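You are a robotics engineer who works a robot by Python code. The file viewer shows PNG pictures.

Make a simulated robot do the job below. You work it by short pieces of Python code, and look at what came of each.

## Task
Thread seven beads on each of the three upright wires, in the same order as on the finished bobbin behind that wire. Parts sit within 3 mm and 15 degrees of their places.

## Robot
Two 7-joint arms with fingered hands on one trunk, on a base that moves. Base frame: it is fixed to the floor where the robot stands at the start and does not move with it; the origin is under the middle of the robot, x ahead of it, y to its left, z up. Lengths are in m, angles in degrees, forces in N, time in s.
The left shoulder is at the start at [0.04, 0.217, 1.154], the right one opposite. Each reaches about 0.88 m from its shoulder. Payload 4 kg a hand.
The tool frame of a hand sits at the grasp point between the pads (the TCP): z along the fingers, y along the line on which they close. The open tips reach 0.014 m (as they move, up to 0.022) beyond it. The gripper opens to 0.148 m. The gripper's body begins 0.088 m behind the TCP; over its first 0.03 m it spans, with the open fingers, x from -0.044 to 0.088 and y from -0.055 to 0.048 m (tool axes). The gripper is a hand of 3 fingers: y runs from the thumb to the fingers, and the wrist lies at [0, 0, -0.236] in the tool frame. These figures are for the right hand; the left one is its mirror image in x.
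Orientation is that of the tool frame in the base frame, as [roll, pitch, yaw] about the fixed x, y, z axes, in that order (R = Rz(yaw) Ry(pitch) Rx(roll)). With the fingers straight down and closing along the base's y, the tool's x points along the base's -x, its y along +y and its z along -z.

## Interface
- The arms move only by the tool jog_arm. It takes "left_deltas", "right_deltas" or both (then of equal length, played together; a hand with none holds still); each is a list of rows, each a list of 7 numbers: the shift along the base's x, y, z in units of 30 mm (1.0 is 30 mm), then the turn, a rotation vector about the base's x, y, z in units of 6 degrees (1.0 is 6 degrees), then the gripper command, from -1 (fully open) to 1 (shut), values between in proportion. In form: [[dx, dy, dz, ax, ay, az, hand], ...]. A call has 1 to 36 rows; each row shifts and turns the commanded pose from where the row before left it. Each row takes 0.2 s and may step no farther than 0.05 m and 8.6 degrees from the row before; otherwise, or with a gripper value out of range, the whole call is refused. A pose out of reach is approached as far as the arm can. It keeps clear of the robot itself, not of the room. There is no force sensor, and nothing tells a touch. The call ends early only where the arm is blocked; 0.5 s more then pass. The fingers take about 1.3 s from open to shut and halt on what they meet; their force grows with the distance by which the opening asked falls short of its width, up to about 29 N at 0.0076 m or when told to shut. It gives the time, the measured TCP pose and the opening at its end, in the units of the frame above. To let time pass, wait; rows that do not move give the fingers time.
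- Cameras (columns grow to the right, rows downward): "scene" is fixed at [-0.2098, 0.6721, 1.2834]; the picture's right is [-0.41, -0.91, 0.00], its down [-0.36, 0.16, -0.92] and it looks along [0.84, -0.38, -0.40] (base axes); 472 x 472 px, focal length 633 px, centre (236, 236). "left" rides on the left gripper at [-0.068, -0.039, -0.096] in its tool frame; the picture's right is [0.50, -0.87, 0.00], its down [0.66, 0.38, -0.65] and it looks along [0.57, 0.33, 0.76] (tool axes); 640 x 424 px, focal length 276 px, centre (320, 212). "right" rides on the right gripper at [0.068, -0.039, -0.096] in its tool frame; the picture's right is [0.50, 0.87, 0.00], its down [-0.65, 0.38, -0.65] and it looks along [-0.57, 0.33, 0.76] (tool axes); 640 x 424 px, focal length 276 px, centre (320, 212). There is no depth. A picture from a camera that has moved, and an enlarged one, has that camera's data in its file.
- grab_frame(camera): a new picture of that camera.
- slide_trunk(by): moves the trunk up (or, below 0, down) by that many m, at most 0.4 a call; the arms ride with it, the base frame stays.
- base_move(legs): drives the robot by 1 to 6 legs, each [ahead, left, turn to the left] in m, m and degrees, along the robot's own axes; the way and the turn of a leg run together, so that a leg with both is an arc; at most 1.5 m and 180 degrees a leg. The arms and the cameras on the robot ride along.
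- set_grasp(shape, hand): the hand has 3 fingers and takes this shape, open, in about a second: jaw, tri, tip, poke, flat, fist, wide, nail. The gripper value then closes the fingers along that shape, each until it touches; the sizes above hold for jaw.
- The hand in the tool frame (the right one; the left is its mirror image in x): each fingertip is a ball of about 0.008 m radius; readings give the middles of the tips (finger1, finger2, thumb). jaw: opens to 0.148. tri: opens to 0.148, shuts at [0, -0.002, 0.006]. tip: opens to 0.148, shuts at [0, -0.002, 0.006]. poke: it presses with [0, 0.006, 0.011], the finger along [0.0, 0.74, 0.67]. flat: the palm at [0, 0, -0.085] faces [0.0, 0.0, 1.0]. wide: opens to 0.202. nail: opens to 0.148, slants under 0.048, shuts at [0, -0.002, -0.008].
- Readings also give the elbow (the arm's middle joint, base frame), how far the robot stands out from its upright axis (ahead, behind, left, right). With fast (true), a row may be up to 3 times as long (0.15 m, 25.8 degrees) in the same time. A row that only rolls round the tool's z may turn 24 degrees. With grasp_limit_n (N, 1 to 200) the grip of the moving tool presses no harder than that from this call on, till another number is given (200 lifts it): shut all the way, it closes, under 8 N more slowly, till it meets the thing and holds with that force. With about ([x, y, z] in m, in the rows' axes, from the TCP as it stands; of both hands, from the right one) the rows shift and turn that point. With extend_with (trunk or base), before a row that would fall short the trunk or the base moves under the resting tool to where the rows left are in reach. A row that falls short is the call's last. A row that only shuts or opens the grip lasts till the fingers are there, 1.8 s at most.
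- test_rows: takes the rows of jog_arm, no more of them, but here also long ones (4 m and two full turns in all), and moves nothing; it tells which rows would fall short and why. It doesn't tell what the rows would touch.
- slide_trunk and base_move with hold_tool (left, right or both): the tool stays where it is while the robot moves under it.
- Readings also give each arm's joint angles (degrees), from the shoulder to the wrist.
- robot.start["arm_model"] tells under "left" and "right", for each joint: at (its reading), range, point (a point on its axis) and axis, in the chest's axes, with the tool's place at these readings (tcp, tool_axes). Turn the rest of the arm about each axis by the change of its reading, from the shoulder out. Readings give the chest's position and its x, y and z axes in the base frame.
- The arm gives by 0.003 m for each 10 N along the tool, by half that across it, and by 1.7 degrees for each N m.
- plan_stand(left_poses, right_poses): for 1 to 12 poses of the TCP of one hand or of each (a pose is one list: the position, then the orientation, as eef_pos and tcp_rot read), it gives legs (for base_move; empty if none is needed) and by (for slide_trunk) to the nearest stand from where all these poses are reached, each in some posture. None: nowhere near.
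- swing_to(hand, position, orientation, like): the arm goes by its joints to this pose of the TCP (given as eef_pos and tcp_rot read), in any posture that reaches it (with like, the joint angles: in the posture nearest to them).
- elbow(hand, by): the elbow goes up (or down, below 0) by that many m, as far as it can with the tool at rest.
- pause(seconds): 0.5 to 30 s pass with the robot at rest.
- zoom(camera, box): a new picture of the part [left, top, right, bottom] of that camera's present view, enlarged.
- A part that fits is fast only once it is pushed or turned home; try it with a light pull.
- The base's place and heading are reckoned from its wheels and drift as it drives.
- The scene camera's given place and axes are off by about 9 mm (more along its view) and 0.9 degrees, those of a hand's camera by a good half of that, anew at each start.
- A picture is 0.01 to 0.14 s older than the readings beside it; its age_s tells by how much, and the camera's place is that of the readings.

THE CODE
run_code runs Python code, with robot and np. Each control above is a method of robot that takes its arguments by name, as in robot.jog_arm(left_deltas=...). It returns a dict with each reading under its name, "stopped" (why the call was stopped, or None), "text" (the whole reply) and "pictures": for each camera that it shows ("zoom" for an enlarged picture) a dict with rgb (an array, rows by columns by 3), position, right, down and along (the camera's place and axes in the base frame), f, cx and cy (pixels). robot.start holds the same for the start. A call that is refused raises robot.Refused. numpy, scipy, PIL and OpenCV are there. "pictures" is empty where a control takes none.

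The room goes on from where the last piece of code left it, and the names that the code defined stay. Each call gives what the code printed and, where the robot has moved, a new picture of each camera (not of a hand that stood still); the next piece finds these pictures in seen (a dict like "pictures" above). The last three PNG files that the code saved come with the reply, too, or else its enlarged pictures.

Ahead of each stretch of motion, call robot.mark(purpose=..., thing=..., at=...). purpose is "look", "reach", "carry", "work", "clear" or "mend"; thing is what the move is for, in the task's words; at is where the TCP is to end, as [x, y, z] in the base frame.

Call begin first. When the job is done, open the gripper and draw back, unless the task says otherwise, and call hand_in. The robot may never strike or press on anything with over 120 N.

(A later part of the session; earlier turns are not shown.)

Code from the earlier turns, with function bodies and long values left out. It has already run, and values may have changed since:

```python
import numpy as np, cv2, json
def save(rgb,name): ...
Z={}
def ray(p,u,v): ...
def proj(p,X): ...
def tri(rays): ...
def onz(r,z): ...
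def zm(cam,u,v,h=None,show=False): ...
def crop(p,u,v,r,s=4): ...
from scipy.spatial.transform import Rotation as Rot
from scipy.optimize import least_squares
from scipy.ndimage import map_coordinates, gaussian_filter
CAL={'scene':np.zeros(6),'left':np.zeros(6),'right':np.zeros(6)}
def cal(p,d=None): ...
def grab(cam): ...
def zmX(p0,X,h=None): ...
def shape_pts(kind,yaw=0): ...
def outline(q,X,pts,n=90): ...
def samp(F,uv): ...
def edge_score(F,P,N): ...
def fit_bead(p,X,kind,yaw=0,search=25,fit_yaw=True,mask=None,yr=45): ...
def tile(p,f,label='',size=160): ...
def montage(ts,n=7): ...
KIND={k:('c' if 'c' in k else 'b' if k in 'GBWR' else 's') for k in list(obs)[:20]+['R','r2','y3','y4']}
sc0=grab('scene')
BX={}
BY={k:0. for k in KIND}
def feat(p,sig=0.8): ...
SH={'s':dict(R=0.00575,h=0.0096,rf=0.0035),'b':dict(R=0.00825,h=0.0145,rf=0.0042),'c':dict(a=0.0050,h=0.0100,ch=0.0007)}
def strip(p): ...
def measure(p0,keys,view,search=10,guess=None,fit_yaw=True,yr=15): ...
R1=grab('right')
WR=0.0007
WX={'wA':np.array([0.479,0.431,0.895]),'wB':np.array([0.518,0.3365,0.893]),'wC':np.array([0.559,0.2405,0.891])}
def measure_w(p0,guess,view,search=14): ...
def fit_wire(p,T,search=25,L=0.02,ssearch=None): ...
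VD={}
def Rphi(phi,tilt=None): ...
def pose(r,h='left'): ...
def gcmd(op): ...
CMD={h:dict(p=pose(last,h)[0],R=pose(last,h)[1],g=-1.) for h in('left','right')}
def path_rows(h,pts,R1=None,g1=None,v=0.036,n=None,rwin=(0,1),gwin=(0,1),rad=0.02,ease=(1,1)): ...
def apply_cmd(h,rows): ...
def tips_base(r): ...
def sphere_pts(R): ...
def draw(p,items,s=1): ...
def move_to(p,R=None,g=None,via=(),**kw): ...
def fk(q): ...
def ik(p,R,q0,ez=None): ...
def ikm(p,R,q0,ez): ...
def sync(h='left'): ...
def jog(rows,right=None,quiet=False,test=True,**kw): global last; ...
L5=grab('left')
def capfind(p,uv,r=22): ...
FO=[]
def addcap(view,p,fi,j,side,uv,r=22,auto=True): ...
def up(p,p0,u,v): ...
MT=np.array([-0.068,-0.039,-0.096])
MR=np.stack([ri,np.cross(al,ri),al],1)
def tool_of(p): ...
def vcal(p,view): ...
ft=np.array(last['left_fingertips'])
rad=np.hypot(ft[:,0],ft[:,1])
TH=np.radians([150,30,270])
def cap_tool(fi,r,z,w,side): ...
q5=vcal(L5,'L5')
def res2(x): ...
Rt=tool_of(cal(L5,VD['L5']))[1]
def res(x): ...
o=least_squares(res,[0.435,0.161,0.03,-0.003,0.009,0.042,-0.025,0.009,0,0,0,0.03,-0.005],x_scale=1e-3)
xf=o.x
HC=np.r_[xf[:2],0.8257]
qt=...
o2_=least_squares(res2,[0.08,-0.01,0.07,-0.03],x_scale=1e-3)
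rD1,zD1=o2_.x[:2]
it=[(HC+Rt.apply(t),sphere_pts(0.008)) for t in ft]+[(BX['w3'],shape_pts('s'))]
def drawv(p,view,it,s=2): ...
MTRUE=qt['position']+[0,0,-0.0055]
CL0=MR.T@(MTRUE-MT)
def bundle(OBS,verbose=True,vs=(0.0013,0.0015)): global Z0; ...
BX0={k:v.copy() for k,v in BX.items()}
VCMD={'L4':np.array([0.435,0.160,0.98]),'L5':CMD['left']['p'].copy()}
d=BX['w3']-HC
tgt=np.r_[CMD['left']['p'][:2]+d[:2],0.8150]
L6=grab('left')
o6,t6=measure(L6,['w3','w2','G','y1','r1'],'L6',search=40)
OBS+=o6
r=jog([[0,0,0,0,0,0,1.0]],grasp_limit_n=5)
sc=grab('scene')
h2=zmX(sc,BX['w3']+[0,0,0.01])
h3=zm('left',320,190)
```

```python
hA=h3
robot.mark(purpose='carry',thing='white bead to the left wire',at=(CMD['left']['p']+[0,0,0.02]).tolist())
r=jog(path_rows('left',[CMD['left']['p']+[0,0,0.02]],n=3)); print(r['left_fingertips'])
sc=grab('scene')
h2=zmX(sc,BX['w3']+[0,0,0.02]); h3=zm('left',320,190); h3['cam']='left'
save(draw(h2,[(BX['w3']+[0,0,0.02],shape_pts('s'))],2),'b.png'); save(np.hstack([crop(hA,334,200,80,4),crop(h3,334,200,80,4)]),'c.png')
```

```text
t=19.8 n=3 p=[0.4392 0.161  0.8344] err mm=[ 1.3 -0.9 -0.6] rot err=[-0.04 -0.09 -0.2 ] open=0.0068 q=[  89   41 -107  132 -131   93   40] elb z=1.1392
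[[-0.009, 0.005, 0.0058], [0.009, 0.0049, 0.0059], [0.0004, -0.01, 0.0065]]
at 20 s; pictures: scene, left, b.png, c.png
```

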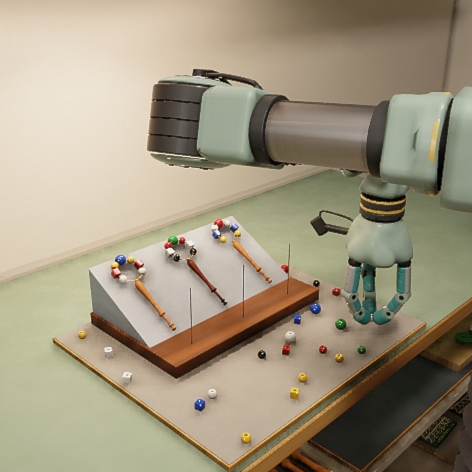

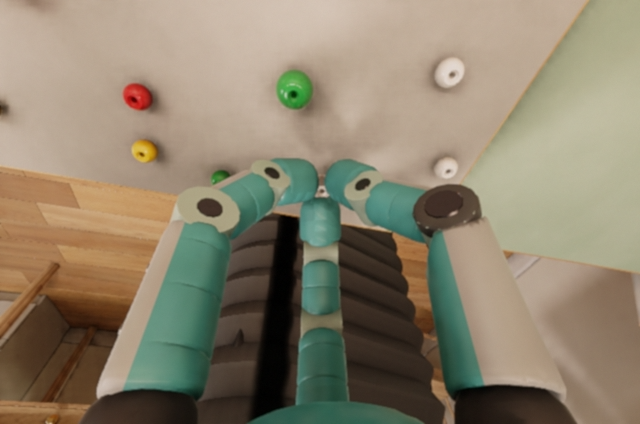

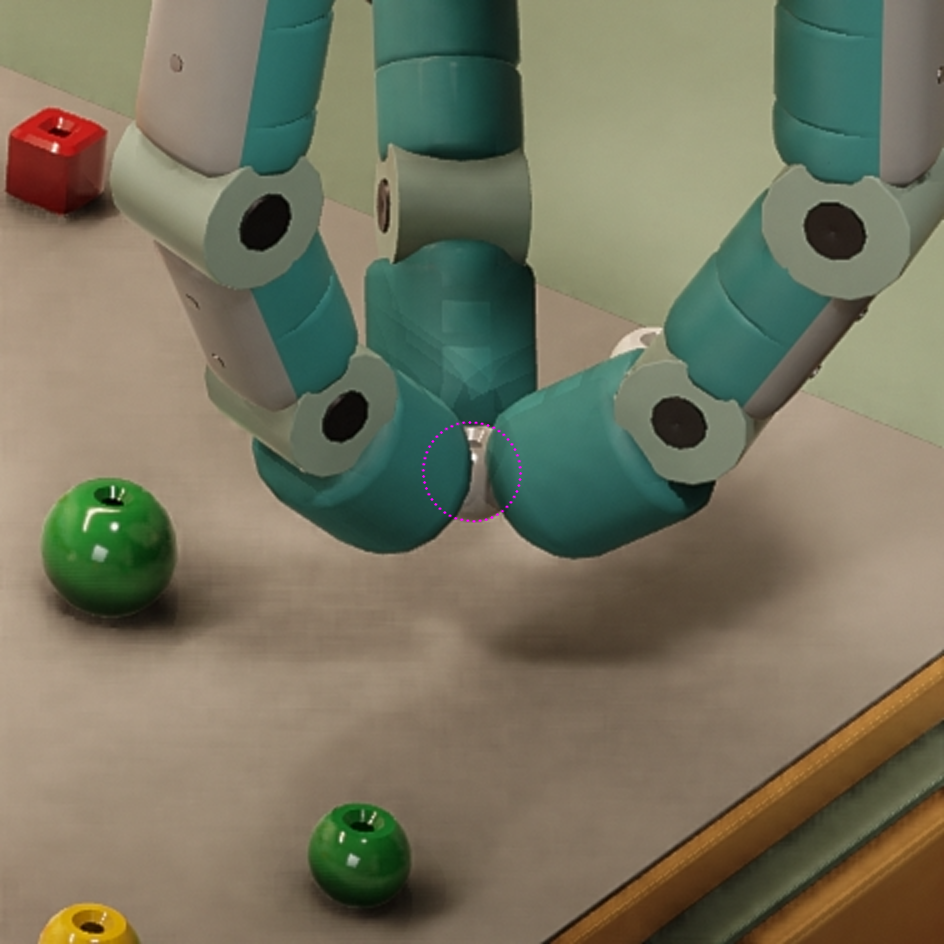

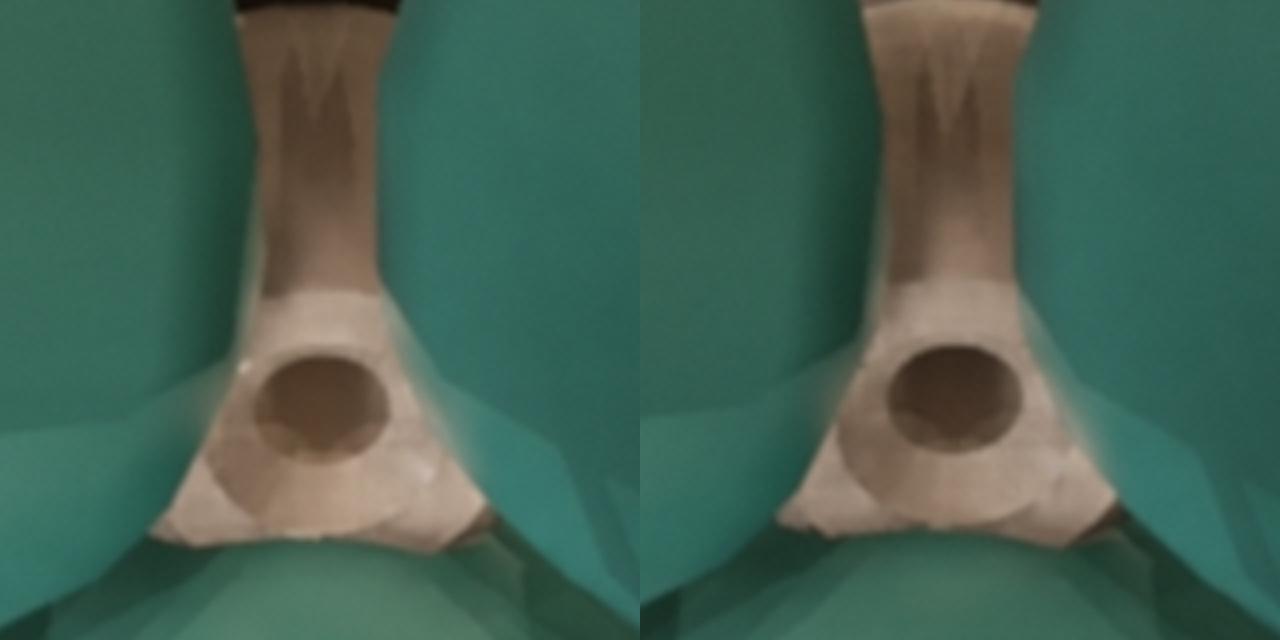

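```python
for i in (10,11,12): Z[i]['cam']='scene'
Z[0]['cam']='scene'; Z[2]['cam']='scene'
def sray(i,u,v): return ray(cal(Z[i]),u,v)
def hgt(r,xy):
    o,d=r; t=((np.array(xy[:2])-o[:2])@d[:2])/(d[:2]@d[:2]); return o+t*d
c1=onz(sray(10,344,203),Z0); print('front left bottom',c1,hgt(sray(10,341,168),c1))
print('wire base',hgt(sray(11,35,100),WX['wA']),hgt(sray(11,186,21),WX['wB']),hgt(sray(12,111,159),WX['wC']))
zt=hgt(sray(11,35,100),WX['wA'])[2]
U=(WX['wA']-WX['wC'])[:2]; U/=np.linalg.norm(U); Nn=np.array([U[1],-U[0]]); O=WX['wB'][:2].copy(); print(U,Nn,np.degrees(np.arctan2(Nn[1],Nn[0])))
def sn(X): return np.array([(X[:2]-O)@U,(X[:2]-O)@Nn,X[2]-Z0]).round(4)
print('FL',sn(onz(sray(10,341,168),zt)),'FR',sn(onz(sray(12,204,145),zt)),'BL',sn(onz(sray(10,90,8),zt)),'ramp foot',sn(onz(sray(10,262,109),zt)))
q=vcal(R1,'R1')
for nm,a,b in[('ramp top L',(89,269),(486,267)),('ramp top R',(233,216),(343,254))]:
    X,e=tri([ray(cal(sc0),*a),ray(q,*b)]); print(nm,sn(X),np.round(e,4))
for k in BX: print(k,sn(BX[k]),round(BY[k]))
save(np.hstack([zm('scene',100,300,60)['rgb'],zm('scene',300,285,40)['rgb']]),'a.png')
```

```text
front left bottom [0.4454589  0.45717064 0.8009797 ] [0.44566804 0.45782894 0.81947693]
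wire base [0.48522503 0.42083664 0.82117411] [0.52185122 0.32748876 0.82113645] [0.55847989 0.23385606 0.82100224]
[-0.36563522  0.93075823] [0.93075823 0.36563522] 21.446680565513688
FL [ 0.1508 -0.0251  0.0202] FR [-0.1477 -0.0256  0.0202] BL [0.1505 0.1687 0.0202] ramp foot [0.1463 0.0357 0.0202]
ramp top L [0.1466 0.1666 0.0907] [0.0011 0.0011]
ramp top R [-0.1475  0.168   0.0915] [0.0004 0.0004]
w1 [-0.1916 -0.1233  0.0048] 0
w2 [-0.1676 -0.0791  0.0048] 0
w3 [-0.1237 -0.1383  0.0048] 0
G [-0.1031 -0.1012  0.0072] 0
g [-0.0714 -0.1596  0.0048] 0
y1 [-0.0327 -0.1497  0.0048] 0
r1 [-0.0342 -0.1212  0.0048] 0
rc1 [-0.183  -0.0348  0.005 ] 31
k1 [-0.1843  0.0073  0.0048] 0
B [-0.1127 -0.0468  0.0072] 0
bc1 [-0.0701 -0.0457  0.005 ] -32
W [-0.0229 -0.0717  0.0072] 0
rc2 [ 0.004  -0.0865  0.005 ] -34
k2 [ 0.0349 -0.0696  0.0048] 0
y2 [ 0.0366 -0.1425  0.0048] 0
yc [ 0.0694 -0.1564  0.005 ] -37
w4 [ 0.1415 -0.0838  0.0048] 0
bc2 [ 0.1674 -0.0892  0.005 ] -55
wc1 [0.1967 0.0173 0.005 ] -26
wc2 [0.1796 0.0836 0.005 ] -7
y3 [0.1807 0.1465 0.0048] 0
y4 [ 0.1698 -0.1684  0.0048] 0
R [-0.183   0.0767  0.0072] 0
r2 [-0.1751  0.1188  0.0048] 0
at 20 s; pictures: a.png
```

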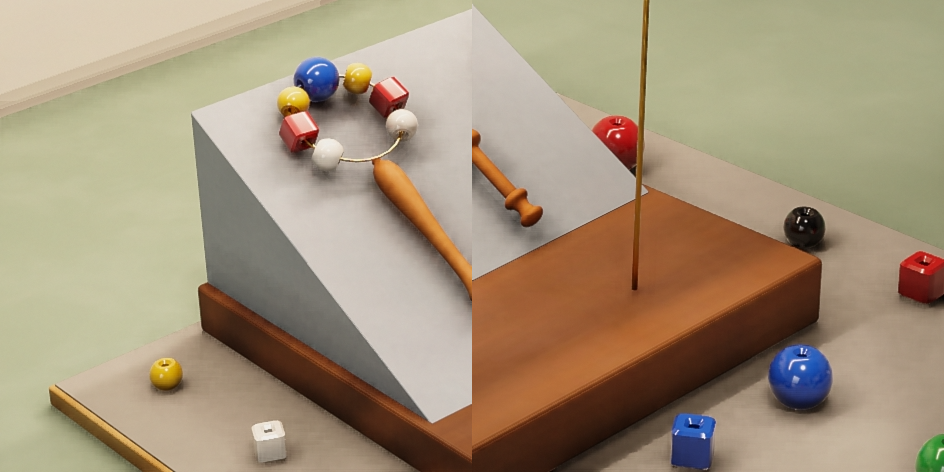

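```python
tgt=np.r_[WX['wA'][:2],0.9295]
robot.mark(purpose='carry',thing='white bead to the left wire',at=tgt.tolist())
r=jog(path_rows('left',[[0.449,0.222,0.936],tgt],rad=0.05,v=0.04))
sc=grab('scene'); L8=grab('left')
h2=zmX(sc,WX['wA']+[0,0,0.01]); h3=zm('left',320,185); h3['cam']='left'
save(draw(h2,[(WX['wA'],None),(tgt-[0,0,0.0095],shape_pts('s'))],2),'b.png'); save(draw(h3,[],2),'c.png')
```

```text
t=23.1 n=12 p=[0.4865 0.4214 0.9299] err mm=[1.3 0.7 0.4] rot err=[-0.09  0.04 -0.2 ] open=0.0071 q=[ 108   75 -110  112 -119  104  -22] elb z=1.1833
at 23 s; pictures: scene, left, b.png, c.png
```

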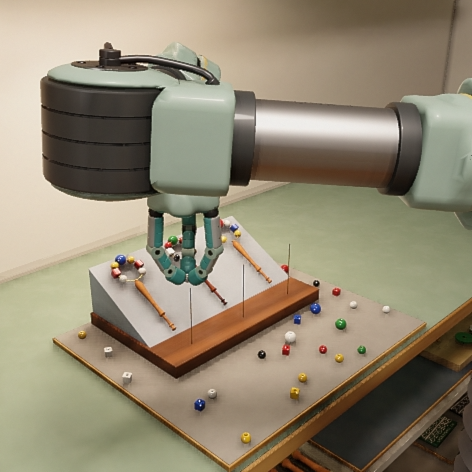

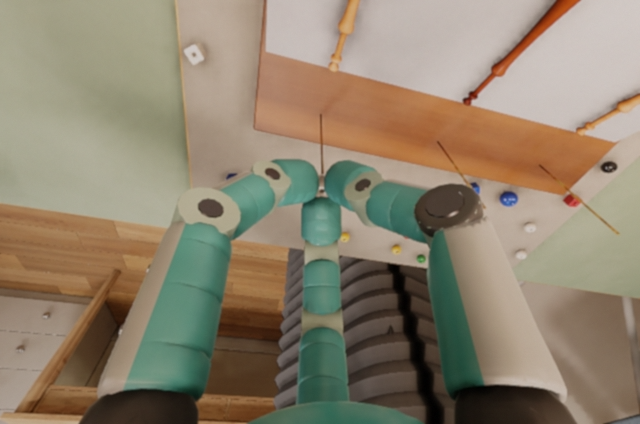

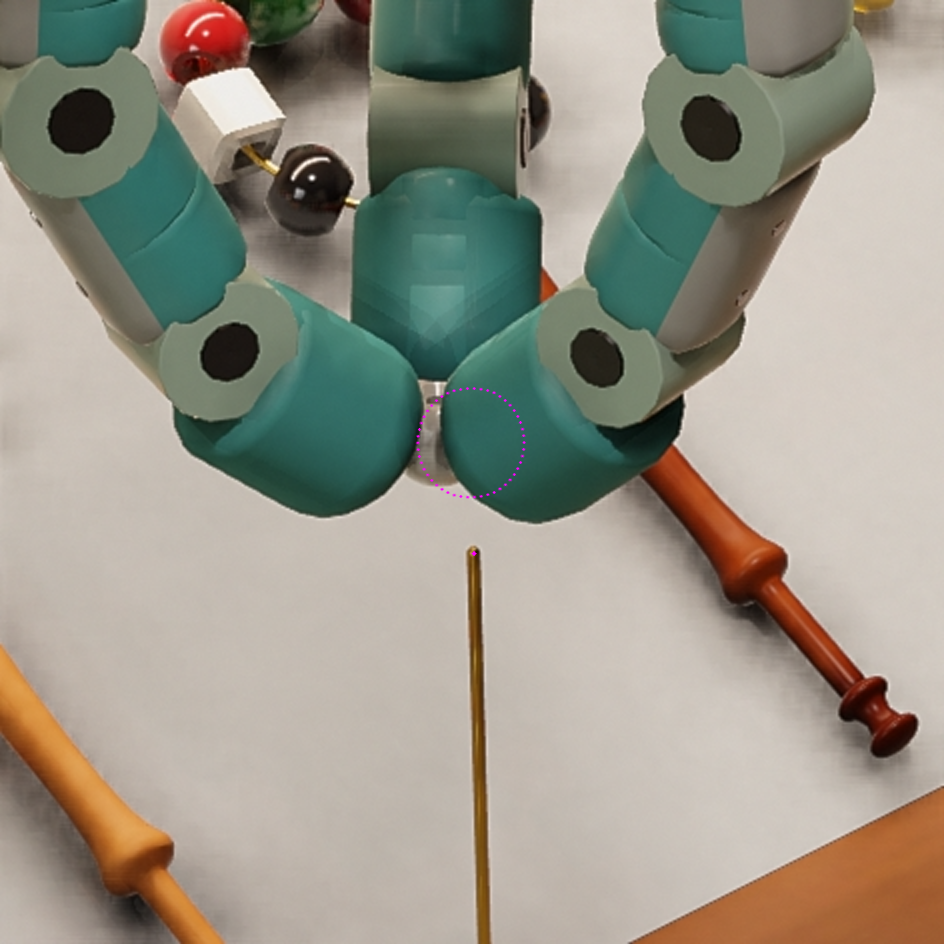

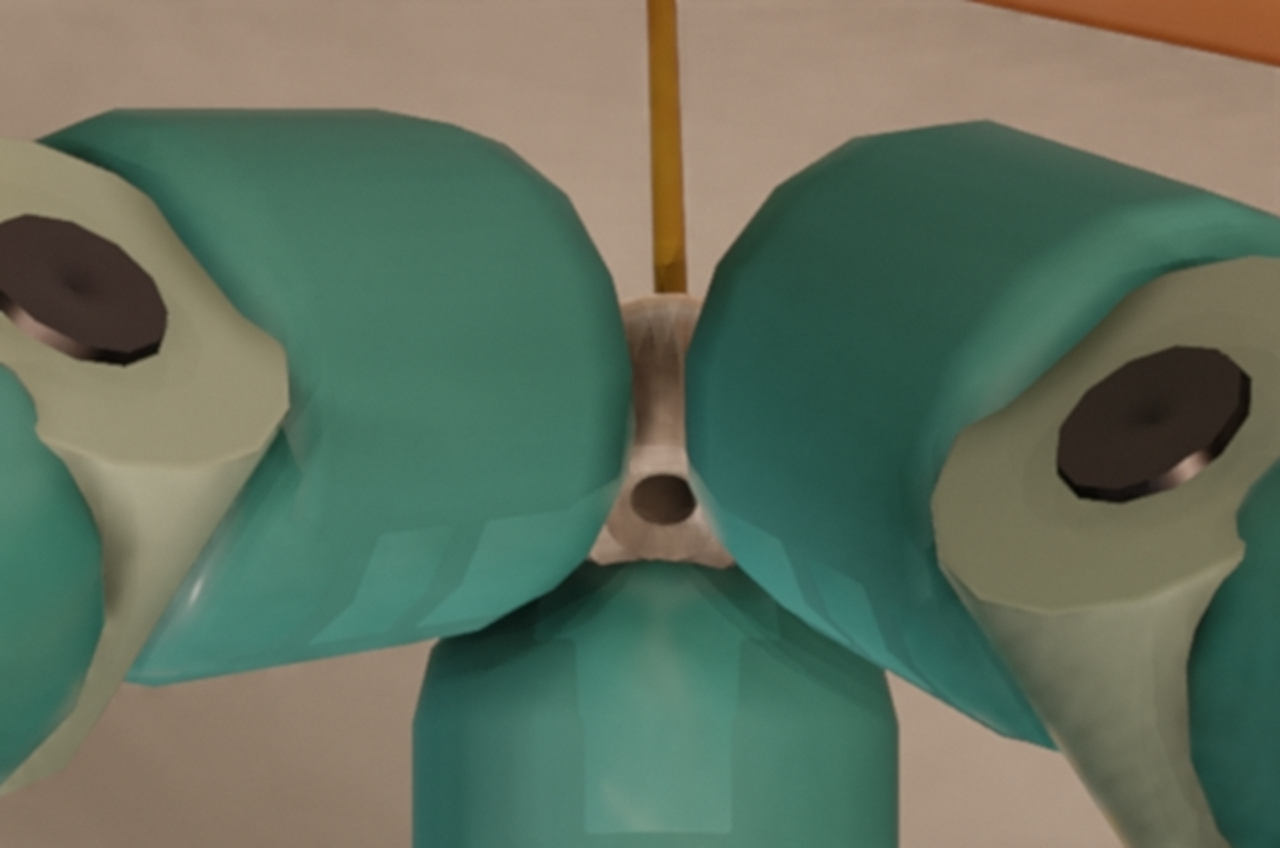

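```python
def fit_wire(p,T,search=25,L=0.02,ssearch=None,sign=1,endk=0.95):
    q=cal(p); F=feat(p,0.6); a=proj(q,T); b=proj(q,T-[0,0,L*sign]); e=(b-a); Lp=np.linalg.norm(e); e/=Lp; n=np.array([-e[1],e[0]])
    w=WR*q['f']/((T-q['position'])@q['along'])
    ssearch=ssearch or search
    ss=np.arange(-ssearch-4*w-8,Lp+ssearch,0.5); ts=np.arange(-search,search+.01,0.25)
    G=a+ss[:,None,None]*e+ts[None,:,None]*n
    nm=lambda x:np.linalg.norm(x,axis=-1)
    E=np.sqrt(nm(samp(F,G-n*(w+1))-samp(F,G-n*(w-1)))*nm(samp(F,G+n*(w+1))-samp(F,G+n*(w-1))))
    sel=(ss>min(ssearch,Lp*.4))&(ss<Lp)
    best=None
    for sl in np.arange(-.03,.031,.003):
        sh=np.round(sl*ss[sel]/.25).astype(int)
        pr=np.mean([np.roll(x,-k) for x,k in zip(np.sqrt(E)[sel],sh)],0)-abs(sl)*0.3
        j=pr.argmax()
        if best is None or pr[j]>best[0]: best=(pr[j],ts[j],sl)
    _,t0,sl=best
    C=a+ss[:,None]*e+(t0+sl*ss)[:,None]*n
    l=samp(F,C-n*(w+3)); r_=samp(F,C+n*(w+3))
    prof=np.mean([np.minimum(nm(samp(F,C+n*k*w)-l),nm(samp(F,C+n*k*w)-r_)) for k in(-.5,-.25,0,.25,.5)],0)
    m=int(max(2*w,5)/.5); cs=np.r_[0,np.cumsum(np.minimum(prof,np.median(prof[sel])*0.6))]
    idx=np.arange(m,len(ss)-m); st=(cs[idx+m]-2*cs[idx]+cs[idx-m]); st[np.abs(ss[idx]+w)>ssearch]=-9
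    s0=ss[idx[st.argmax()]]+w*endk
    uv=a+e*s0+n*(t0+sl*s0)
    P=np.array([uv+e*s+n*(sl*s+k*w) for s in np.linspace(0,6*w,8) for k in(-1,-1,1,1)]+[uv-e*w*endk]*2)
    sm=ss[sel].mean()
    return dict(uv=uv,P=P,slope=sl,score=best[0],n=n,e=e,w=w,mid=a+e*sm+n*(t0+sl*sm))
for k in 'ABC': WX['b'+k]=np.r_[WX['w'+k][:2],Z0+0.020]
def measure_w(p0,keys,view,search=14):
    out=[];ts=[]
    for k in keys:
        X=WX[k]; p=zmX(p0,X); d=X-p['position']
        f=fit_wire(p,X,search=search) if k[0]=='w' else fit_wire(p,X,search=search,sign=-1,L=0.03,endk=abs(d[2])/np.linalg.norm(d))
        out.append(dict(k=k,p=strip(p),uv=f['uv'],view=view)); ts.append(tile(p,f,f"{k} {f['slope']:.3f} {f['score']:.2f}"))
    return out,ts
ob,tb=measure_w(sc,['bA','bB','bC'],'scene')
ow,tw=measure_w(L8,['bA','bB','bC','wC'],'L8',search=45)
oo,to=measure(L8,['wc1','B','w2','w1','k1','y1','g'],'L8',search=45)
save(montage(tb+tw+to,7),'a.png')
```

```text
at 23 s; pictures: a.png
```

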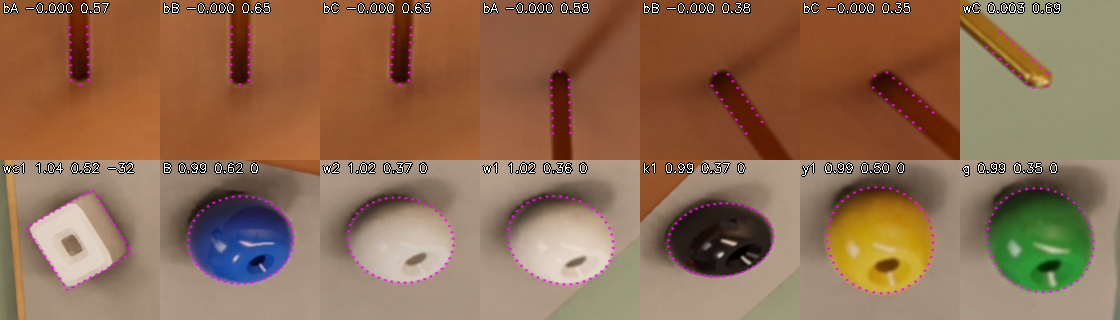

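```python
OBS+=ob+ow+oo
def bundle(OBS,verbose=True,vs=(0.002,0.0015)):
    global Z0
    bk=sorted({o['k'] for o in OBS if o['k'] in KIND}); wk=['wA','wB','wC','bA','bB','bC']
    views=sorted({o['view'] for o in OBS if o['p']['cam']!='scene'}); cams=['scene','left','right']
    x0=np.r_[np.concatenate([CAL[c] for c in cams]),Z0,np.ravel([BX0[k][:2] for k in bk]),np.ravel([WX[k] for k in wk]),np.ravel([VD.get(v,np.zeros(6)) for v in views])]
    VP={v:[o['p'] for o in OBS if o['view']==v][0] for v in views}
    def unpack(x):
        C={c:x[6*i:6*i+6] for i,c in enumerate(cams)}; z0=x[18]; i=19; X={}
        for k in bk: X[k]=np.r_[x[i:i+2],z0+SH[KIND[k]]['h']/2]; i+=2
        for k in wk: X[k]=x[i:i+3]; i+=3
        return C,z0,X,{v:x[i+6*j:i+6*j+6] for j,v in enumerate(views)}
    def tc(C,V,v):
        p=VP[v]; q=cal(p,C['left']+V[v]); R=tool_of(cal(p,V[v]))[1]; return q['position']-R.apply(MTRUE)-VCMD[v]
    def res(x,split=False):
        C,z0,X,V=unpack(x); r=[]; cache={}
        for o in OBS:
            p=o['p']; v=o['view']
            if v not in cache: cache[v]=cal(p,C[p['cam']]+V.get(v,0))
            q=dict(cache[v]); q.update(f=p['f'],cx=p['cx'],cy=p['cy'])
            r.append((proj(q,X[o['k']])-o['uv'])/o.get('sig',0.7 if p['cam']=='scene' or o['k'] not in KIND else 1.0))
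        if split: return r
        pr=[C['scene']/np.r_[.006,.006,.009,[.012]*3],(C['left']-np.r_[CL0,0,0,0])/np.r_[[.0001]*3,[.007]*3],C['right']/np.r_[[.005]*3,[.007]*3]]
        pr+=[V[v]/np.r_[[vs[0]]*3,[vs[1]]*3] for v in views]
        pr+=[tc(C,V,v)/0.001 for v in VCMD]
        for a in 'wb':
            tz=np.array([X[a+k][2] for k in 'ABC']); pr+=[(tz-tz.mean())/0.0002]
        pr+=[(X['w'+k]-X['b'+k])[:2]/0.0002 for k in 'ABC']
        return np.concatenate(r+pr)
    o=least_squares(res,x0,loss='soft_l1',f_scale=2.0,x_scale=1e-3)
    C,z0,X,V=unpack(o.x); CAL.update({c:C[c].copy() for c in C}); Z0=z0; VD.update(V)
    for k in bk: BX[k]=X[k]; BX0[k]=X[k].copy()
    for k in wk: WX[k]=X[k].copy()
    if verbose:
        for i,c in enumerate(cams): print(c,(C[c][:3]*1e3).round(2),np.degrees(C[c][3:]).round(2))
        print('Z0',round(z0,4),{k:X[k].round(4) for k in wk})
        r=res(o.x,True)
        for v in ['scene']+views:
            e=np.array([ri for ri,ob in zip(r,OBS) if ob['view']==v]); print(v,len(e),'rms',np.sqrt((e**2).mean()).round(2),'' if v=='scene' else ((V[v][:3]*1e3).round(2),np.degrees(V[v][3:]).round(3)),('true-cmd',(tc(C,V,v)*1e3).round(2)) if v in VCMD else '')
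        print('out',[(ob['view'],ob['k'],ri.round(1)) for ri,ob in zip(r,OBS) if np.abs(ri).max()>2.5])
VCMD['L8']=CMD['left']['p'].copy()
bundle(OBS)
q=vcal(h3,'L8'); Rt=tool_of(cal(L8,VD['L8']))[1]; TC=q['position']-Rt.apply(MTRUE); print('hand',TC,'wire',WX['wA'])
# bore: centre 3.7 mm above the bead's centre
for zt in (0.0055,0.006,0.0065):
    Xb=onz(ray(q,663.5/2,499/2),TC[2]-zt); print(zt,((Xb-WX['wA'])*1e3).round(2),proj(cal(h2),Xb)*2)
print('wire in hand pic',proj(q,WX['wA'])*2,proj(q,WX['wA']-[0,0,.02])*2)
print('bead centre in tool at grasp',BX['w3'][2]-0.815)
save(crop(h2,218,215,40,10),'a.png')
```

```text
scene [  7.17 -14.87   2.59] [ 0.26 -0.2  -0.32]
left [-0.7   1.37 -5.71] [-0.45  0.49  0.27]
right [ 1.68  7.73 10.92] [ 0.48 -0.35 -0.12]
Z0 0.8019 {'wA': array([0.4847, 0.419 , 0.9069]), 'wB': array([0.5212, 0.3263, 0.9069]), 'wC': array([0.5579, 0.2333, 0.907 ]), 'bA': array([0.4846, 0.4191, 0.8215]), 'bB': array([0.5212, 0.3263, 0.8216]), 'bC': array([0.5579, 0.2333, 0.8216])}
scene 28 rms 0.66  
L1 10 rms 0.44 (array([-1.82, -2.61,  0.71]), array([ 0.099, -0.002,  0.039])) 
L2 9 rms 0.42 (array([ 0.67, -0.86, -0.54]), array([0.014, 0.049, 0.033])) 
L4 9 rms 0.25 (array([-1.11,  0.27,  1.66]), array([-0.022,  0.025, -0.022])) ('true-cmd', array([-0.65,  0.04,  0.33]))
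L5 5 rms 0.31 (array([ 1.54, -0.9 , -0.97]), array([-0.007,  0.05 , -0.046])) ('true-cmd', array([-0.33, -1.05,  0.45]))
L6 5 rms 0.71 (array([ 1.44, -0.36,  2.09]), array([-0.002, -0.061, -0.05 ])) ('true-cmd', array([-0.77, -0.11,  0.3 ]))
L8 11 rms 0.24 (array([ 0.28, -0.74,  0.92]), array([-0.07 , -0.028,  0.058])) ('true-cmd', array([0.63, 1.49, 0.21]))
R1 21 rms 0.29 (array([0.09, 0.14, 0.4 ]), array([ 0.041, -0.011, -0.02 ])) 
R2 15 rms 0.24 (array([0.17, 0.86, 0.8 ]), array([-0.021, -0.004,  0.015])) 
out [('scene', 'w1', array([-0.3,  2.6]))]
hand [0.48580444 0.42219957 0.92971037] wire [0.48471787 0.41904163 0.90687824]
0.0055 [ 2.37  2.89 17.33] [436.91232588 406.19180073]
0.006 [ 2.07  2.66 16.83] [439.96030811 411.13399843]
0.0065 [ 1.76  2.44 16.33] [443.00807963 416.07585447]
wire in hand pic [678.87240804 329.98203055] [670.39680986 101.2492561 ]
bead centre in tool at grasp -0.00827581329466387
at 23 s; pictures: a.png
```

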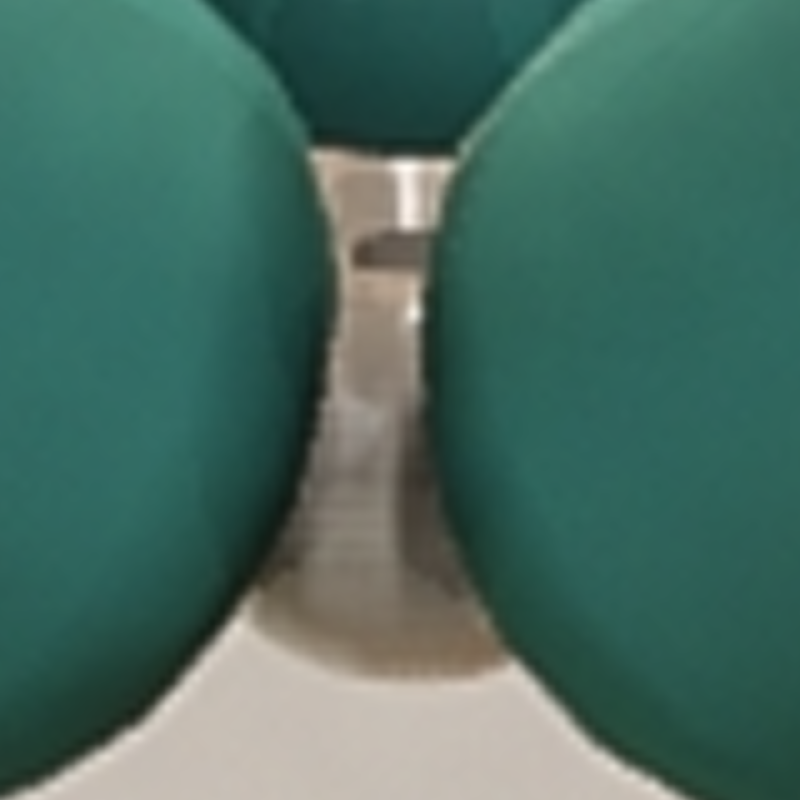

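```python
Xb,e=tri([ray(q,663.5/2,499/2),ray(cal(h2),219.3,200.8)]); print(((Xb-WX['wA'])*1e3).round(2),np.round(e,5))
d=(WX['wA']-Xb)[:2]
tgt=CMD['left']['p']+np.r_[d,-0.006]
robot.mark(purpose='carry',thing='white bead onto the left wire',at=tgt.tolist())
r=jog(path_rows('left',[tgt],n=3))
def resect(p0,keys,search=40,show=None,pri=(0.003,0.0012)):
    """true place of the hand camera from known beads and wire ends; returns the correction"""
    out=[];ts=[]; V=np.zeros(6); old=CAL['left'].copy()
    # start from the commanded place, which is less noisy than the stated one
    t,R=tool_of(p0); Rc=np.stack([p0['right'],p0['down'],p0['along']],1); V[:3]=Rc.T@(CMD['left']['p']+kin(CMD['left']['p'])-t)
    V0=V.copy()
    try:
        CAL['left']=old+V
        o1,t1=measure_w(p0,[k for k in keys if k not in KIND],'x',search=search)
        o2,t2=measure(p0,[k for k in keys if k in KIND],'x',search=search,yr=7.5)
    finally: CAL['left']=old
    out=o1+o2
    def res(V):
        r=[(proj(cal(o['p'],old+V),BX[o['k']] if o['k'] in KIND else WX[o['k']])-o['uv'])/(1.0 if o['k'] in KIND else 0.6) for o in out]
        return np.r_[np.concatenate(r),(V[:3]-V0[:3])/pri[0],V[3:]/pri[1]]
    o=least_squares(res,V,loss='soft_l1',f_scale=1.5,x_scale=1e-3); V=o.x
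    q=cal(p0,old+V); R=tool_of(cal(p0,V))[1]; T=q['position']-R.apply(MTRUE)
    print('resect true-cmd',((T-CMD['left']['p'])*1e3).round(2),'rot',np.degrees(V[3:]).round(2),'res',{ob['k']:round(float(np.hypot(*o.fun[2*i:2*i+2])),1) for i,ob in enumerate(out)})
    if show: save(montage(t1+t2,7),show)
    return dict(V=V,T=T,R=R,obs=out,tiles=t1+t2)
def kin(p): return np.zeros(3)
L9=grab('left'); sc=grab('scene')
rs=resect(L9,['bA','bB','bC','wC','wc1','w2','w1','k1'],show='a.png')
h2=zmX(sc,WX['wA']+[0,0,0.01]); h3=zm('left',320,185); h3['cam']='left'
q=cal(h3,CAL['left']+rs['V'])
def bore(p,uv,r=30):
    F=gaussian_filter(np.asarray(p['rgb']).astype(float).sum(2),0.8)
    q=cal(p); a=0.00135*p['f']/0.134; b=a*0.80
    t=np.linspace(0,2*np.pi,36,endpoint=False); N=np.stack([np.cos(t),np.sin(t)],1); P=N*[a,b]
    s=lambda Q:map_coordinates(F,[Q[...,1]-.5,Q[...,0]-.5],order=1)
    def score(D):
        i=s(D[:,None]+P-N*1.8); o=s(D[:,None]+P+N*1.8); g=(o-i)/(o+i+20); return (np.sign(g)*np.sqrt(np.abs(g))).mean(1)
    g=np.arange(-r,r+.1,1.); D=np.array(uv)+np.stack(np.meshgrid(g,g),-1).reshape(-1,2); c=D[score(D).argmax()]
    g=np.arange(-2,2.1,.2); D=c+np.stack(np.meshgrid(g,g),-1).reshape(-1,2); sc_=score(D); c=D[sc_.argmax()]
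    return c,sc_.max(),P+c
c,s_,P=bore(h3,(332,250)); print(c,s_)
Xb=onz(ray(q,*c),rs['T'][2]-0.0052); print('bore - wire',((Xb-WX['wA'])*1e3).round(2),proj(cal(h2),Xb))
save(np.hstack([crop(dict(rgb=draw(h2,[(Xb,None)])),236,236,60,5),crop(h3,330,190,100,3)]),'b.png')
```

```text
[ 2.51  2.82 17.68] [0.00021 0.00021]
t=24.3 n=3 p=[0.4824 0.4193 0.9246] err mm=[-0.3  1.4  1.1] rot err=[-0.04 -0.09 -0.2 ] open=0.0058 q=[ 109   75 -112  113 -119  102  -20] elb z=1.1852
resect true-cmd [-0.41  0.55  0.84] rot [ 0.02 -0.02  0.15] res {'bA': 0.5, 'bB': 0.3, 'bC': 0.4, 'wC': 0.5, 'wc1': 0.6, 'w2': 0.8, 'w1': 0.8, 'k1': 0.2}
[334.6 241.6] 0.6227160708743503
bore - wire [-0.22 -0.48 12.26] [238.20274912 226.88013408]
at 24 s; pictures: scene, left, a.png, b.png
```

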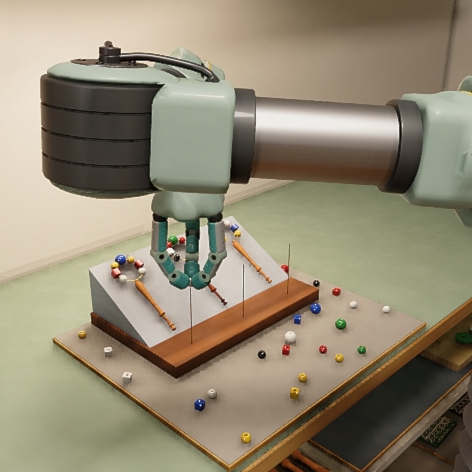

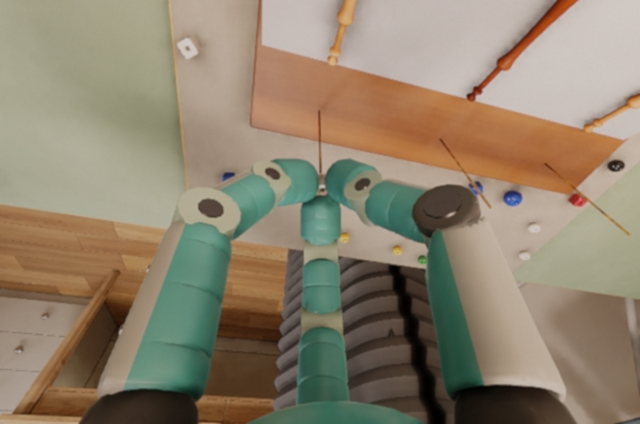

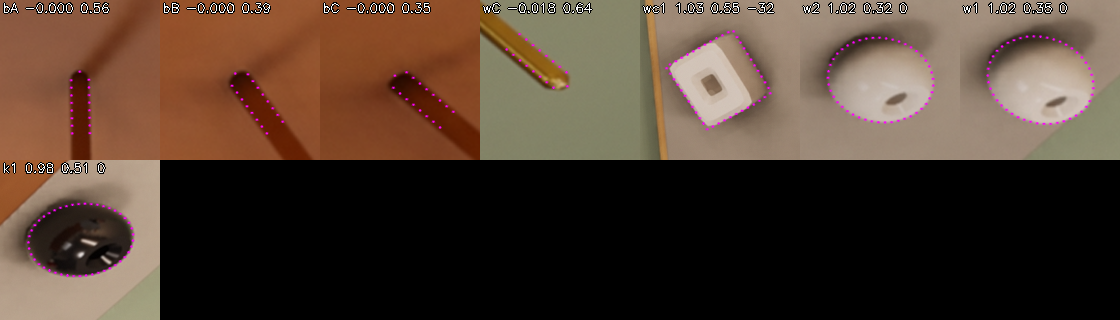

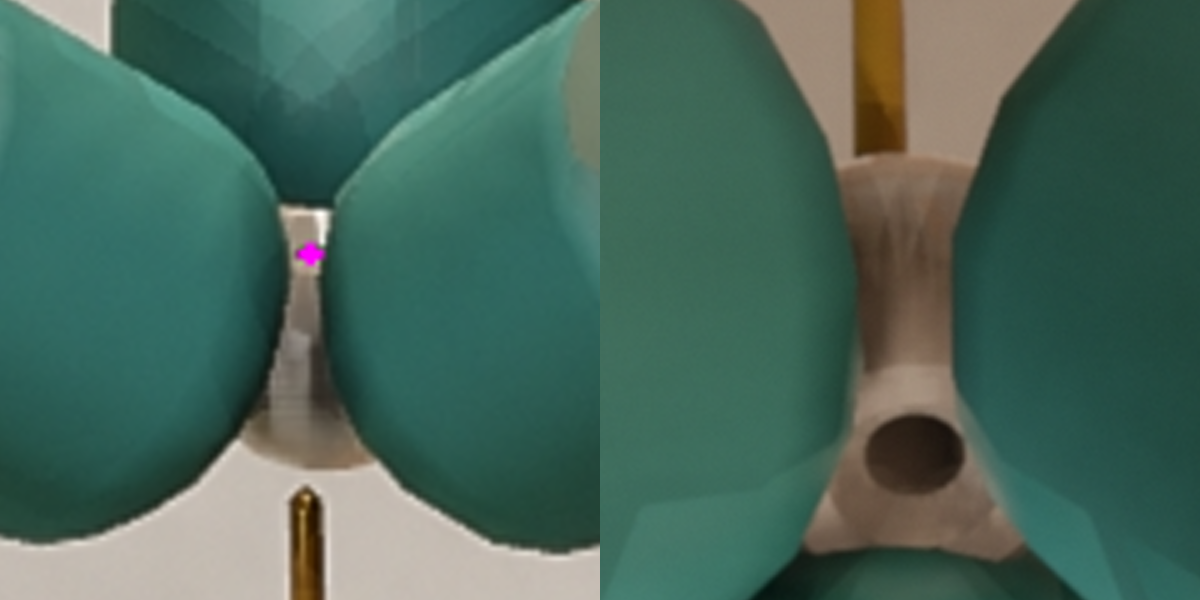

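```python
tgt=CMD['left']['p']+[0,0.0005,-0.017]
robot.mark(purpose='carry',thing='white bead onto the left wire',at=tgt.tolist())
r=jog(path_rows('left',[tgt],n=5,ease=(1,.3))); print(r['left_fingertips'])
sc=grab('scene')
h2=zmX(sc,WX['wA']+[0,0,0.0]); h3=zm('left',320,185); h3['cam']='left'
print(bore(h3,(332,250))[:2])
save(np.hstack([crop(h2,236,236,100,3),crop(h3,330,220,100,3)]),'b.png')
```

```text
t=25.9 n=5 p=[0.4819 0.4183 0.908 ] err mm=[-0.8 -0.1  1.5] rot err=[-0.13 -0.05 -0.2 ] open=0.0058 q=[ 107   75 -112  113 -119   99  -18] elb z=1.1795
[[-0.0051, 0.0034, 0.0043], [0.0042, 0.0029, 0.0036], [0.0004, -0.0083, 0.0042]]
(array([327.8, 223.2]), np.float64(0.16543399452765056))
at 26 s; pictures: scene, left, b.png
```

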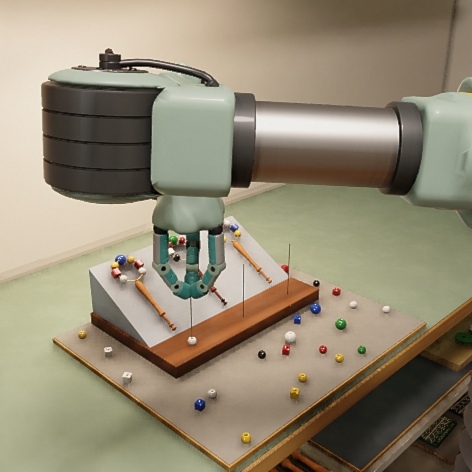

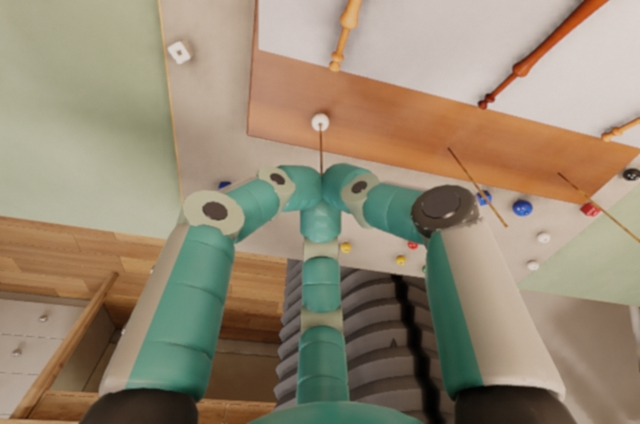

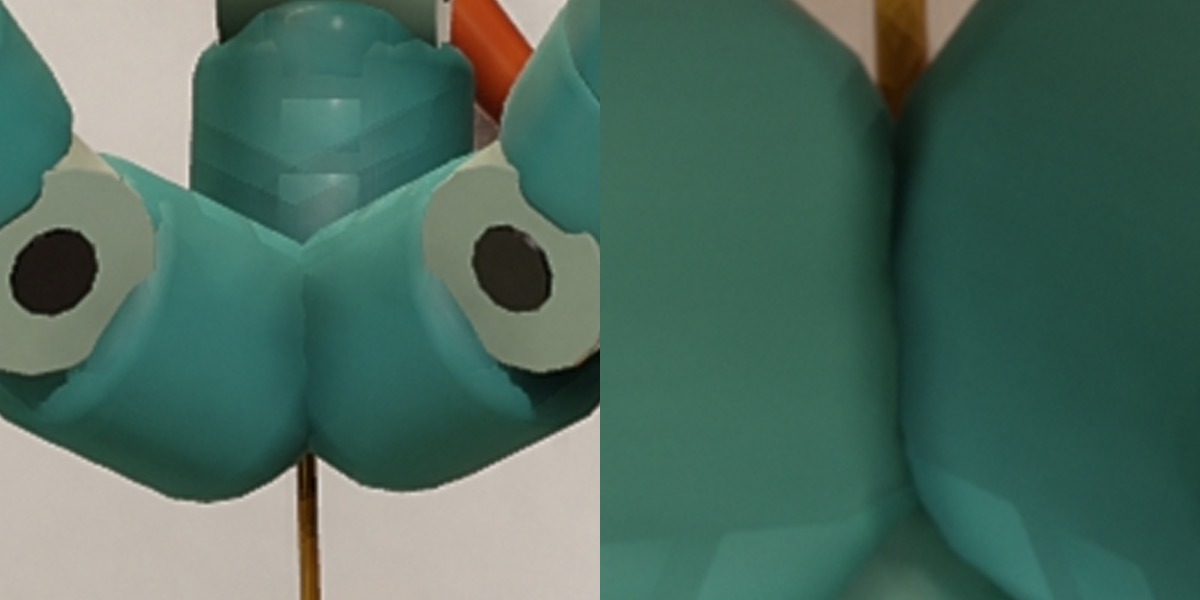

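```python
ON={'A':['w3'],'B':[],'C':[]}
def loose(): return [k for k in KIND if not any(k in v for v in ON.values())]
def stack_top(w): return WX['b'+w][2]+sum(SH[KIND[k]]['h'] for k in ON[w])
def hand_spheres(op):
    rt=0.008+op/2; S_=[]
    for i,a in enumerate(TH):
        ch_=[(rt+0.002,0.005,0.0095),(rt+(0.017 if i<2 else 0.013),-0.009 if i<2 else -0.014,0.0105),(0.034+0.8*rt,-0.041,0.012),(0.040,-0.088,0.012)]
        for A,B in zip(ch_,ch_[1:]):
            for t in np.linspace(0,1,7):
                r,z,rr=np.array(A)*(1-t)+np.array(B)*t; S_.append([r*np.cos(a),r*np.sin(a),z,rr])
    for a in np.radians(np.arange(0,360,15)):
        for z in(-0.095,-0.11): S_.append([0.039*np.cos(a),0.039*np.sin(a),z,0.01])
    S_.append([*(MTRUE-0.012*MR[:,2]),0.023])
    for t in(.6,.8): S_.append([MTRUE[0]*t,MTRUE[1]*t,-0.115,0.01])
    return np.array(S_)
def frame():
    U=(WX['wA']-WX['wC'])[:2]; U=U/np.linalg.norm(U); return U,np.array([U[1],-U[0]]),WX['wB'][:2]
def clearance(p,R,op,skip=()):
    Hs=hand_spheres(op); X=p+R.apply(Hs[:,:3]); rr=Hs[:,3]; out={}
    U,Nn,O=frame(); s=(X[:,:2]-O)@U; n=(X[:,:2]-O)@Nn; h=X[:,2]-Z0
    out['base']=(np.linalg.norm(np.maximum(np.stack([abs(s)-.15,np.maximum(-.0255-n,n-.169),h-.02],1),0),axis=1)-rr).min()
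    a=np.arctan2(.071,.131); up_=(h-.02)*np.cos(a)-(n-.036)*np.sin(a)
    out['ramp']=(np.linalg.norm(np.maximum(np.stack([abs(s)-.147,n-.167,up_],1),0),axis=1)-rr).min()
    out['bobbins']=(np.linalg.norm(np.maximum(np.stack([abs(s)-.13,n-.167,up_-.018,.036-n],1),0),axis=1)-rr).min()
    for w in 'ABC':
        if 'w'+w in skip: continue
        d=np.linalg.norm(X[:,:2]-WX['w'+w][:2],axis=1)
        c=(np.hypot(d,np.maximum(X[:,2]-WX['w'+w][2],0))-rr-.0007).min()
        if ON[w]: c=min(c,(np.hypot(np.maximum(d-.0083,0),np.maximum(X[:,2]-stack_top(w),0))-rr).min())
        out['w'+w]=c
    for k in loose():
        if k not in skip: out[k]=(np.linalg.norm(X-BX[k],axis=1)-rr).min()-{'s':.006,'b':.0085,'c':.008}[KIND[k]]
    return out
def check(rows,skip=(),top=3):
    p,R,g=CMD['left']['p'].copy(),CMD['left']['R'],CMD['left']['g']; worst={}
    for i,r in enumerate(rows):
        for j in range(4):
            p=p+np.array(r[:3])*0.03/4; R=Rot.from_rotvec(np.radians(np.array(r[3:6])*6/4))*R
            for k,v in clearance(p,R,max((1-r[6])*0.074,0.007),skip).items():
                if k not in worst or v<worst[k][0]: worst[k]=(v,i)
    w=sorted(worst.items(),key=lambda x:x[1][0])[:top]
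    print('clear mm',[(k,round(v[0]*1e3,1),v[1]) for k,v in w]); return w[0][1][0]
hz=zmX(sc,WX['bA']+[0,0,0.02]); save(hz['rgb'],'a.png')
OP=0.023
robot.mark(purpose='clear',thing='white bead on the left wire',at=CMD['left']['p'].tolist())
r=jog([[0,0,0,0,0,0,gcmd(OP)]])
k='rc2'; tgt=np.r_[BX[k][:2],0.822]; p0=CMD['left']['p']
rows=path_rows('left',[np.r_[p0[:2],0.945],np.r_[BX[k][:2],0.925],tgt],Rphi(86),rad=[0.015,0.04],rwin=(0.15,0.8),v=0.04)
c=check(rows,skip=[k]); assert c>0.001
robot.mark(purpose='reach',thing='red cube bead for the left wire',at=tgt.tolist())
r=jog(rows); print(r['left_fingertips'])
```

```text
t=27.2 n=1 p=[0.4828 0.4196 0.9072] err mm=[0.1 1.2 0.7] rot err=[-0.13 -0.05 -0.2 ] open=0.0235 q=[ 106   75 -112  113 -119   99  -18] elb z=1.1795
clear mm [('W', np.float64(8.3), 12), ('wA', np.float64(9.8), 0), ('r1', np.float64(14.0), 12)]
t=30.1 n=13 p=[0.4415 0.2981 0.8224] err mm=[ 1.7 -0.2  0.4] rot err=[-0.27  0.09 -0.3 ] open=0.0238 q=[  86   64 -106  129 -131   90   66] elb z=1.1341
[[-0.0161, 0.0102, 0.0059], [0.0149, 0.0097, 0.006], [-0.0002, -0.0193, 0.0062]]
at 30 s; pictures: scene, left, a.png
```

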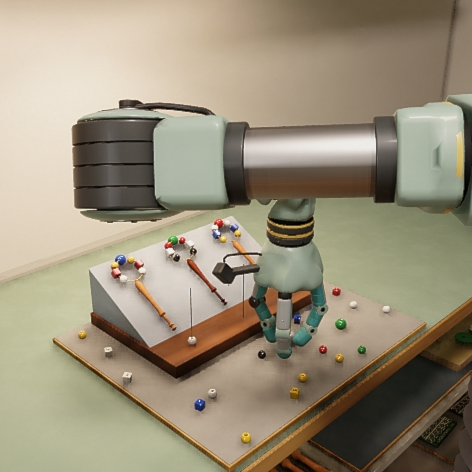

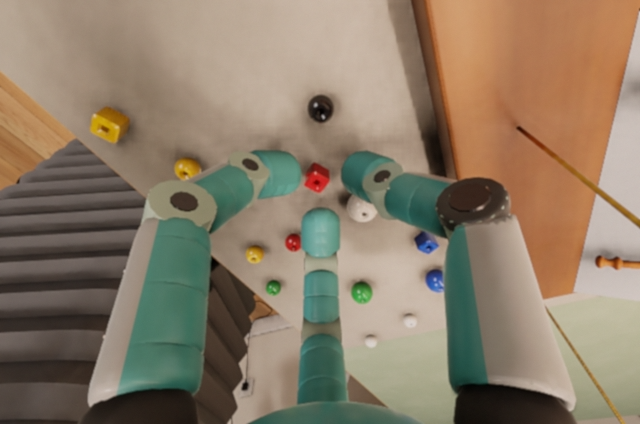

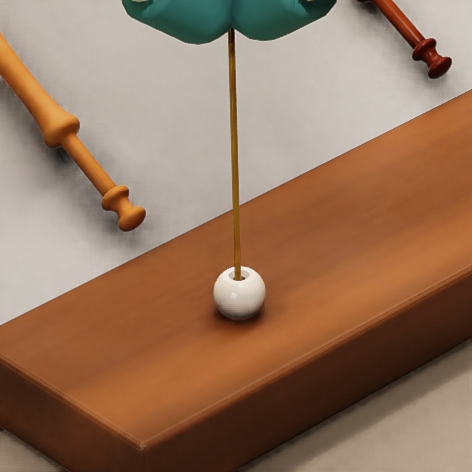

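```python
L10=grab('left')
rs=resect(L10,['rc2','k2','yc','y1','g','G','w1','w2','bB'],search=50,show='a.png')
for o in rs['obs']: o['view']='L10'
OBS+=rs['obs']; VCMD['L10']=CMD['left']['p'].copy(); VD['L10']=rs['V']
bundle(OBS)
def true_hand(p0,view):
    q=vcal(p0,view); R=tool_of(cal(p0,VD[view]))[1]; return q['position']-R.apply(MTRUE),R
T,R=true_hand(L10,'L10'); print('bead - hand',((BX['rc2']-T)*1e3).round(2))
h3=zm('left',320,190,75); h3['cam']='left'; hOpen=h3
print([capfind(h3,uv,35)[0] for uv in[(120,139),(498,171)]])
save(draw(h3,[],2),'c.png')
```

```text
resect true-cmd [ 1.29 -1.2   1.88] rot [ 0.21 -0.01  0.13] res {'bB': 5.5, 'rc2': 1.8, 'k2': 1.2, 'yc': 0.7, 'y1': 0.7, 'g': 0.7, 'G': 3.3, 'w1': 1.4, 'w2': 1.3}
scene [  7.03 -14.96   0.19] [ 0.22 -0.22 -0.36]
left [-0.71  1.38 -5.7 ] [-0.39  0.51  0.27]
right [ 1.65  7.18 10.13] [ 0.44 -0.35 -0.15]
Z0 0.8012 {'wA': array([0.4845, 0.4198, 0.9064]), 'wB': array([0.5211, 0.3269, 0.9064]), 'wC': array([0.5579, 0.2336, 0.9065]), 'bA': array([0.4843, 0.42  , 0.8208]), 'bB': array([0.5211, 0.327 , 0.8209]), 'bC': array([0.5579, 0.2336, 0.8209])}
scene 28 rms 0.7  
L1 10 rms 0.42 (array([-2.08, -1.94,  0.87]), array([0.084, 0.007, 0.007])) 
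L10 9 rms 0.82 (array([0.84, 0.46, 1.49]), array([ 0.118, -0.021,  0.076])) ('true-cmd', array([ 1.02, -0.73,  1.48]))
L2 9 rms 0.44 (array([ 0.47, -0.78, -0.34]), array([0.012, 0.05 , 0.028])) 
L4 9 rms 0.26 (array([-1.32,  0.46,  1.78]), array([-0.029,  0.023, -0.027])) ('true-cmd', array([-0.97,  0.09,  0.36]))
L5 5 rms 0.29 (array([ 1.4 , -1.07, -0.67]), array([-0.013,  0.034, -0.055])) ('true-cmd', array([-0.5 , -0.95,  0.12]))
L6 5 rms 0.77 (array([ 1.3 , -0.56,  2.4 ]), array([-0.009, -0.079, -0.06 ])) ('true-cmd', array([-0.93, -0.01, -0.06]))
L8 11 rms 0.34 (array([-0.79, -1.31,  0.81]), array([-0.147,  0.013,  0.044])) ('true-cmd', array([0.36, 2.51, 0.02]))
R1 21 rms 0.31 (array([0.09, 0.34, 0.45]), array([ 0.033, -0.007, -0.022])) 
R2 15 rms 0.24 (array([0.17, 0.6 , 0.7 ]), array([-0.015, -0.008,  0.015])) 
out [('scene', 'w1', array([-0.2,  2.7])), ('L10', 'G', array([-1.1, -2.8]))]
bead - hand [ -1.29   1.01 -17.25]
[array([123.37745731, 140.30556751]), array([494.9537037 , 173.49232804])]
at 30 s; pictures: a.png, c.png
```

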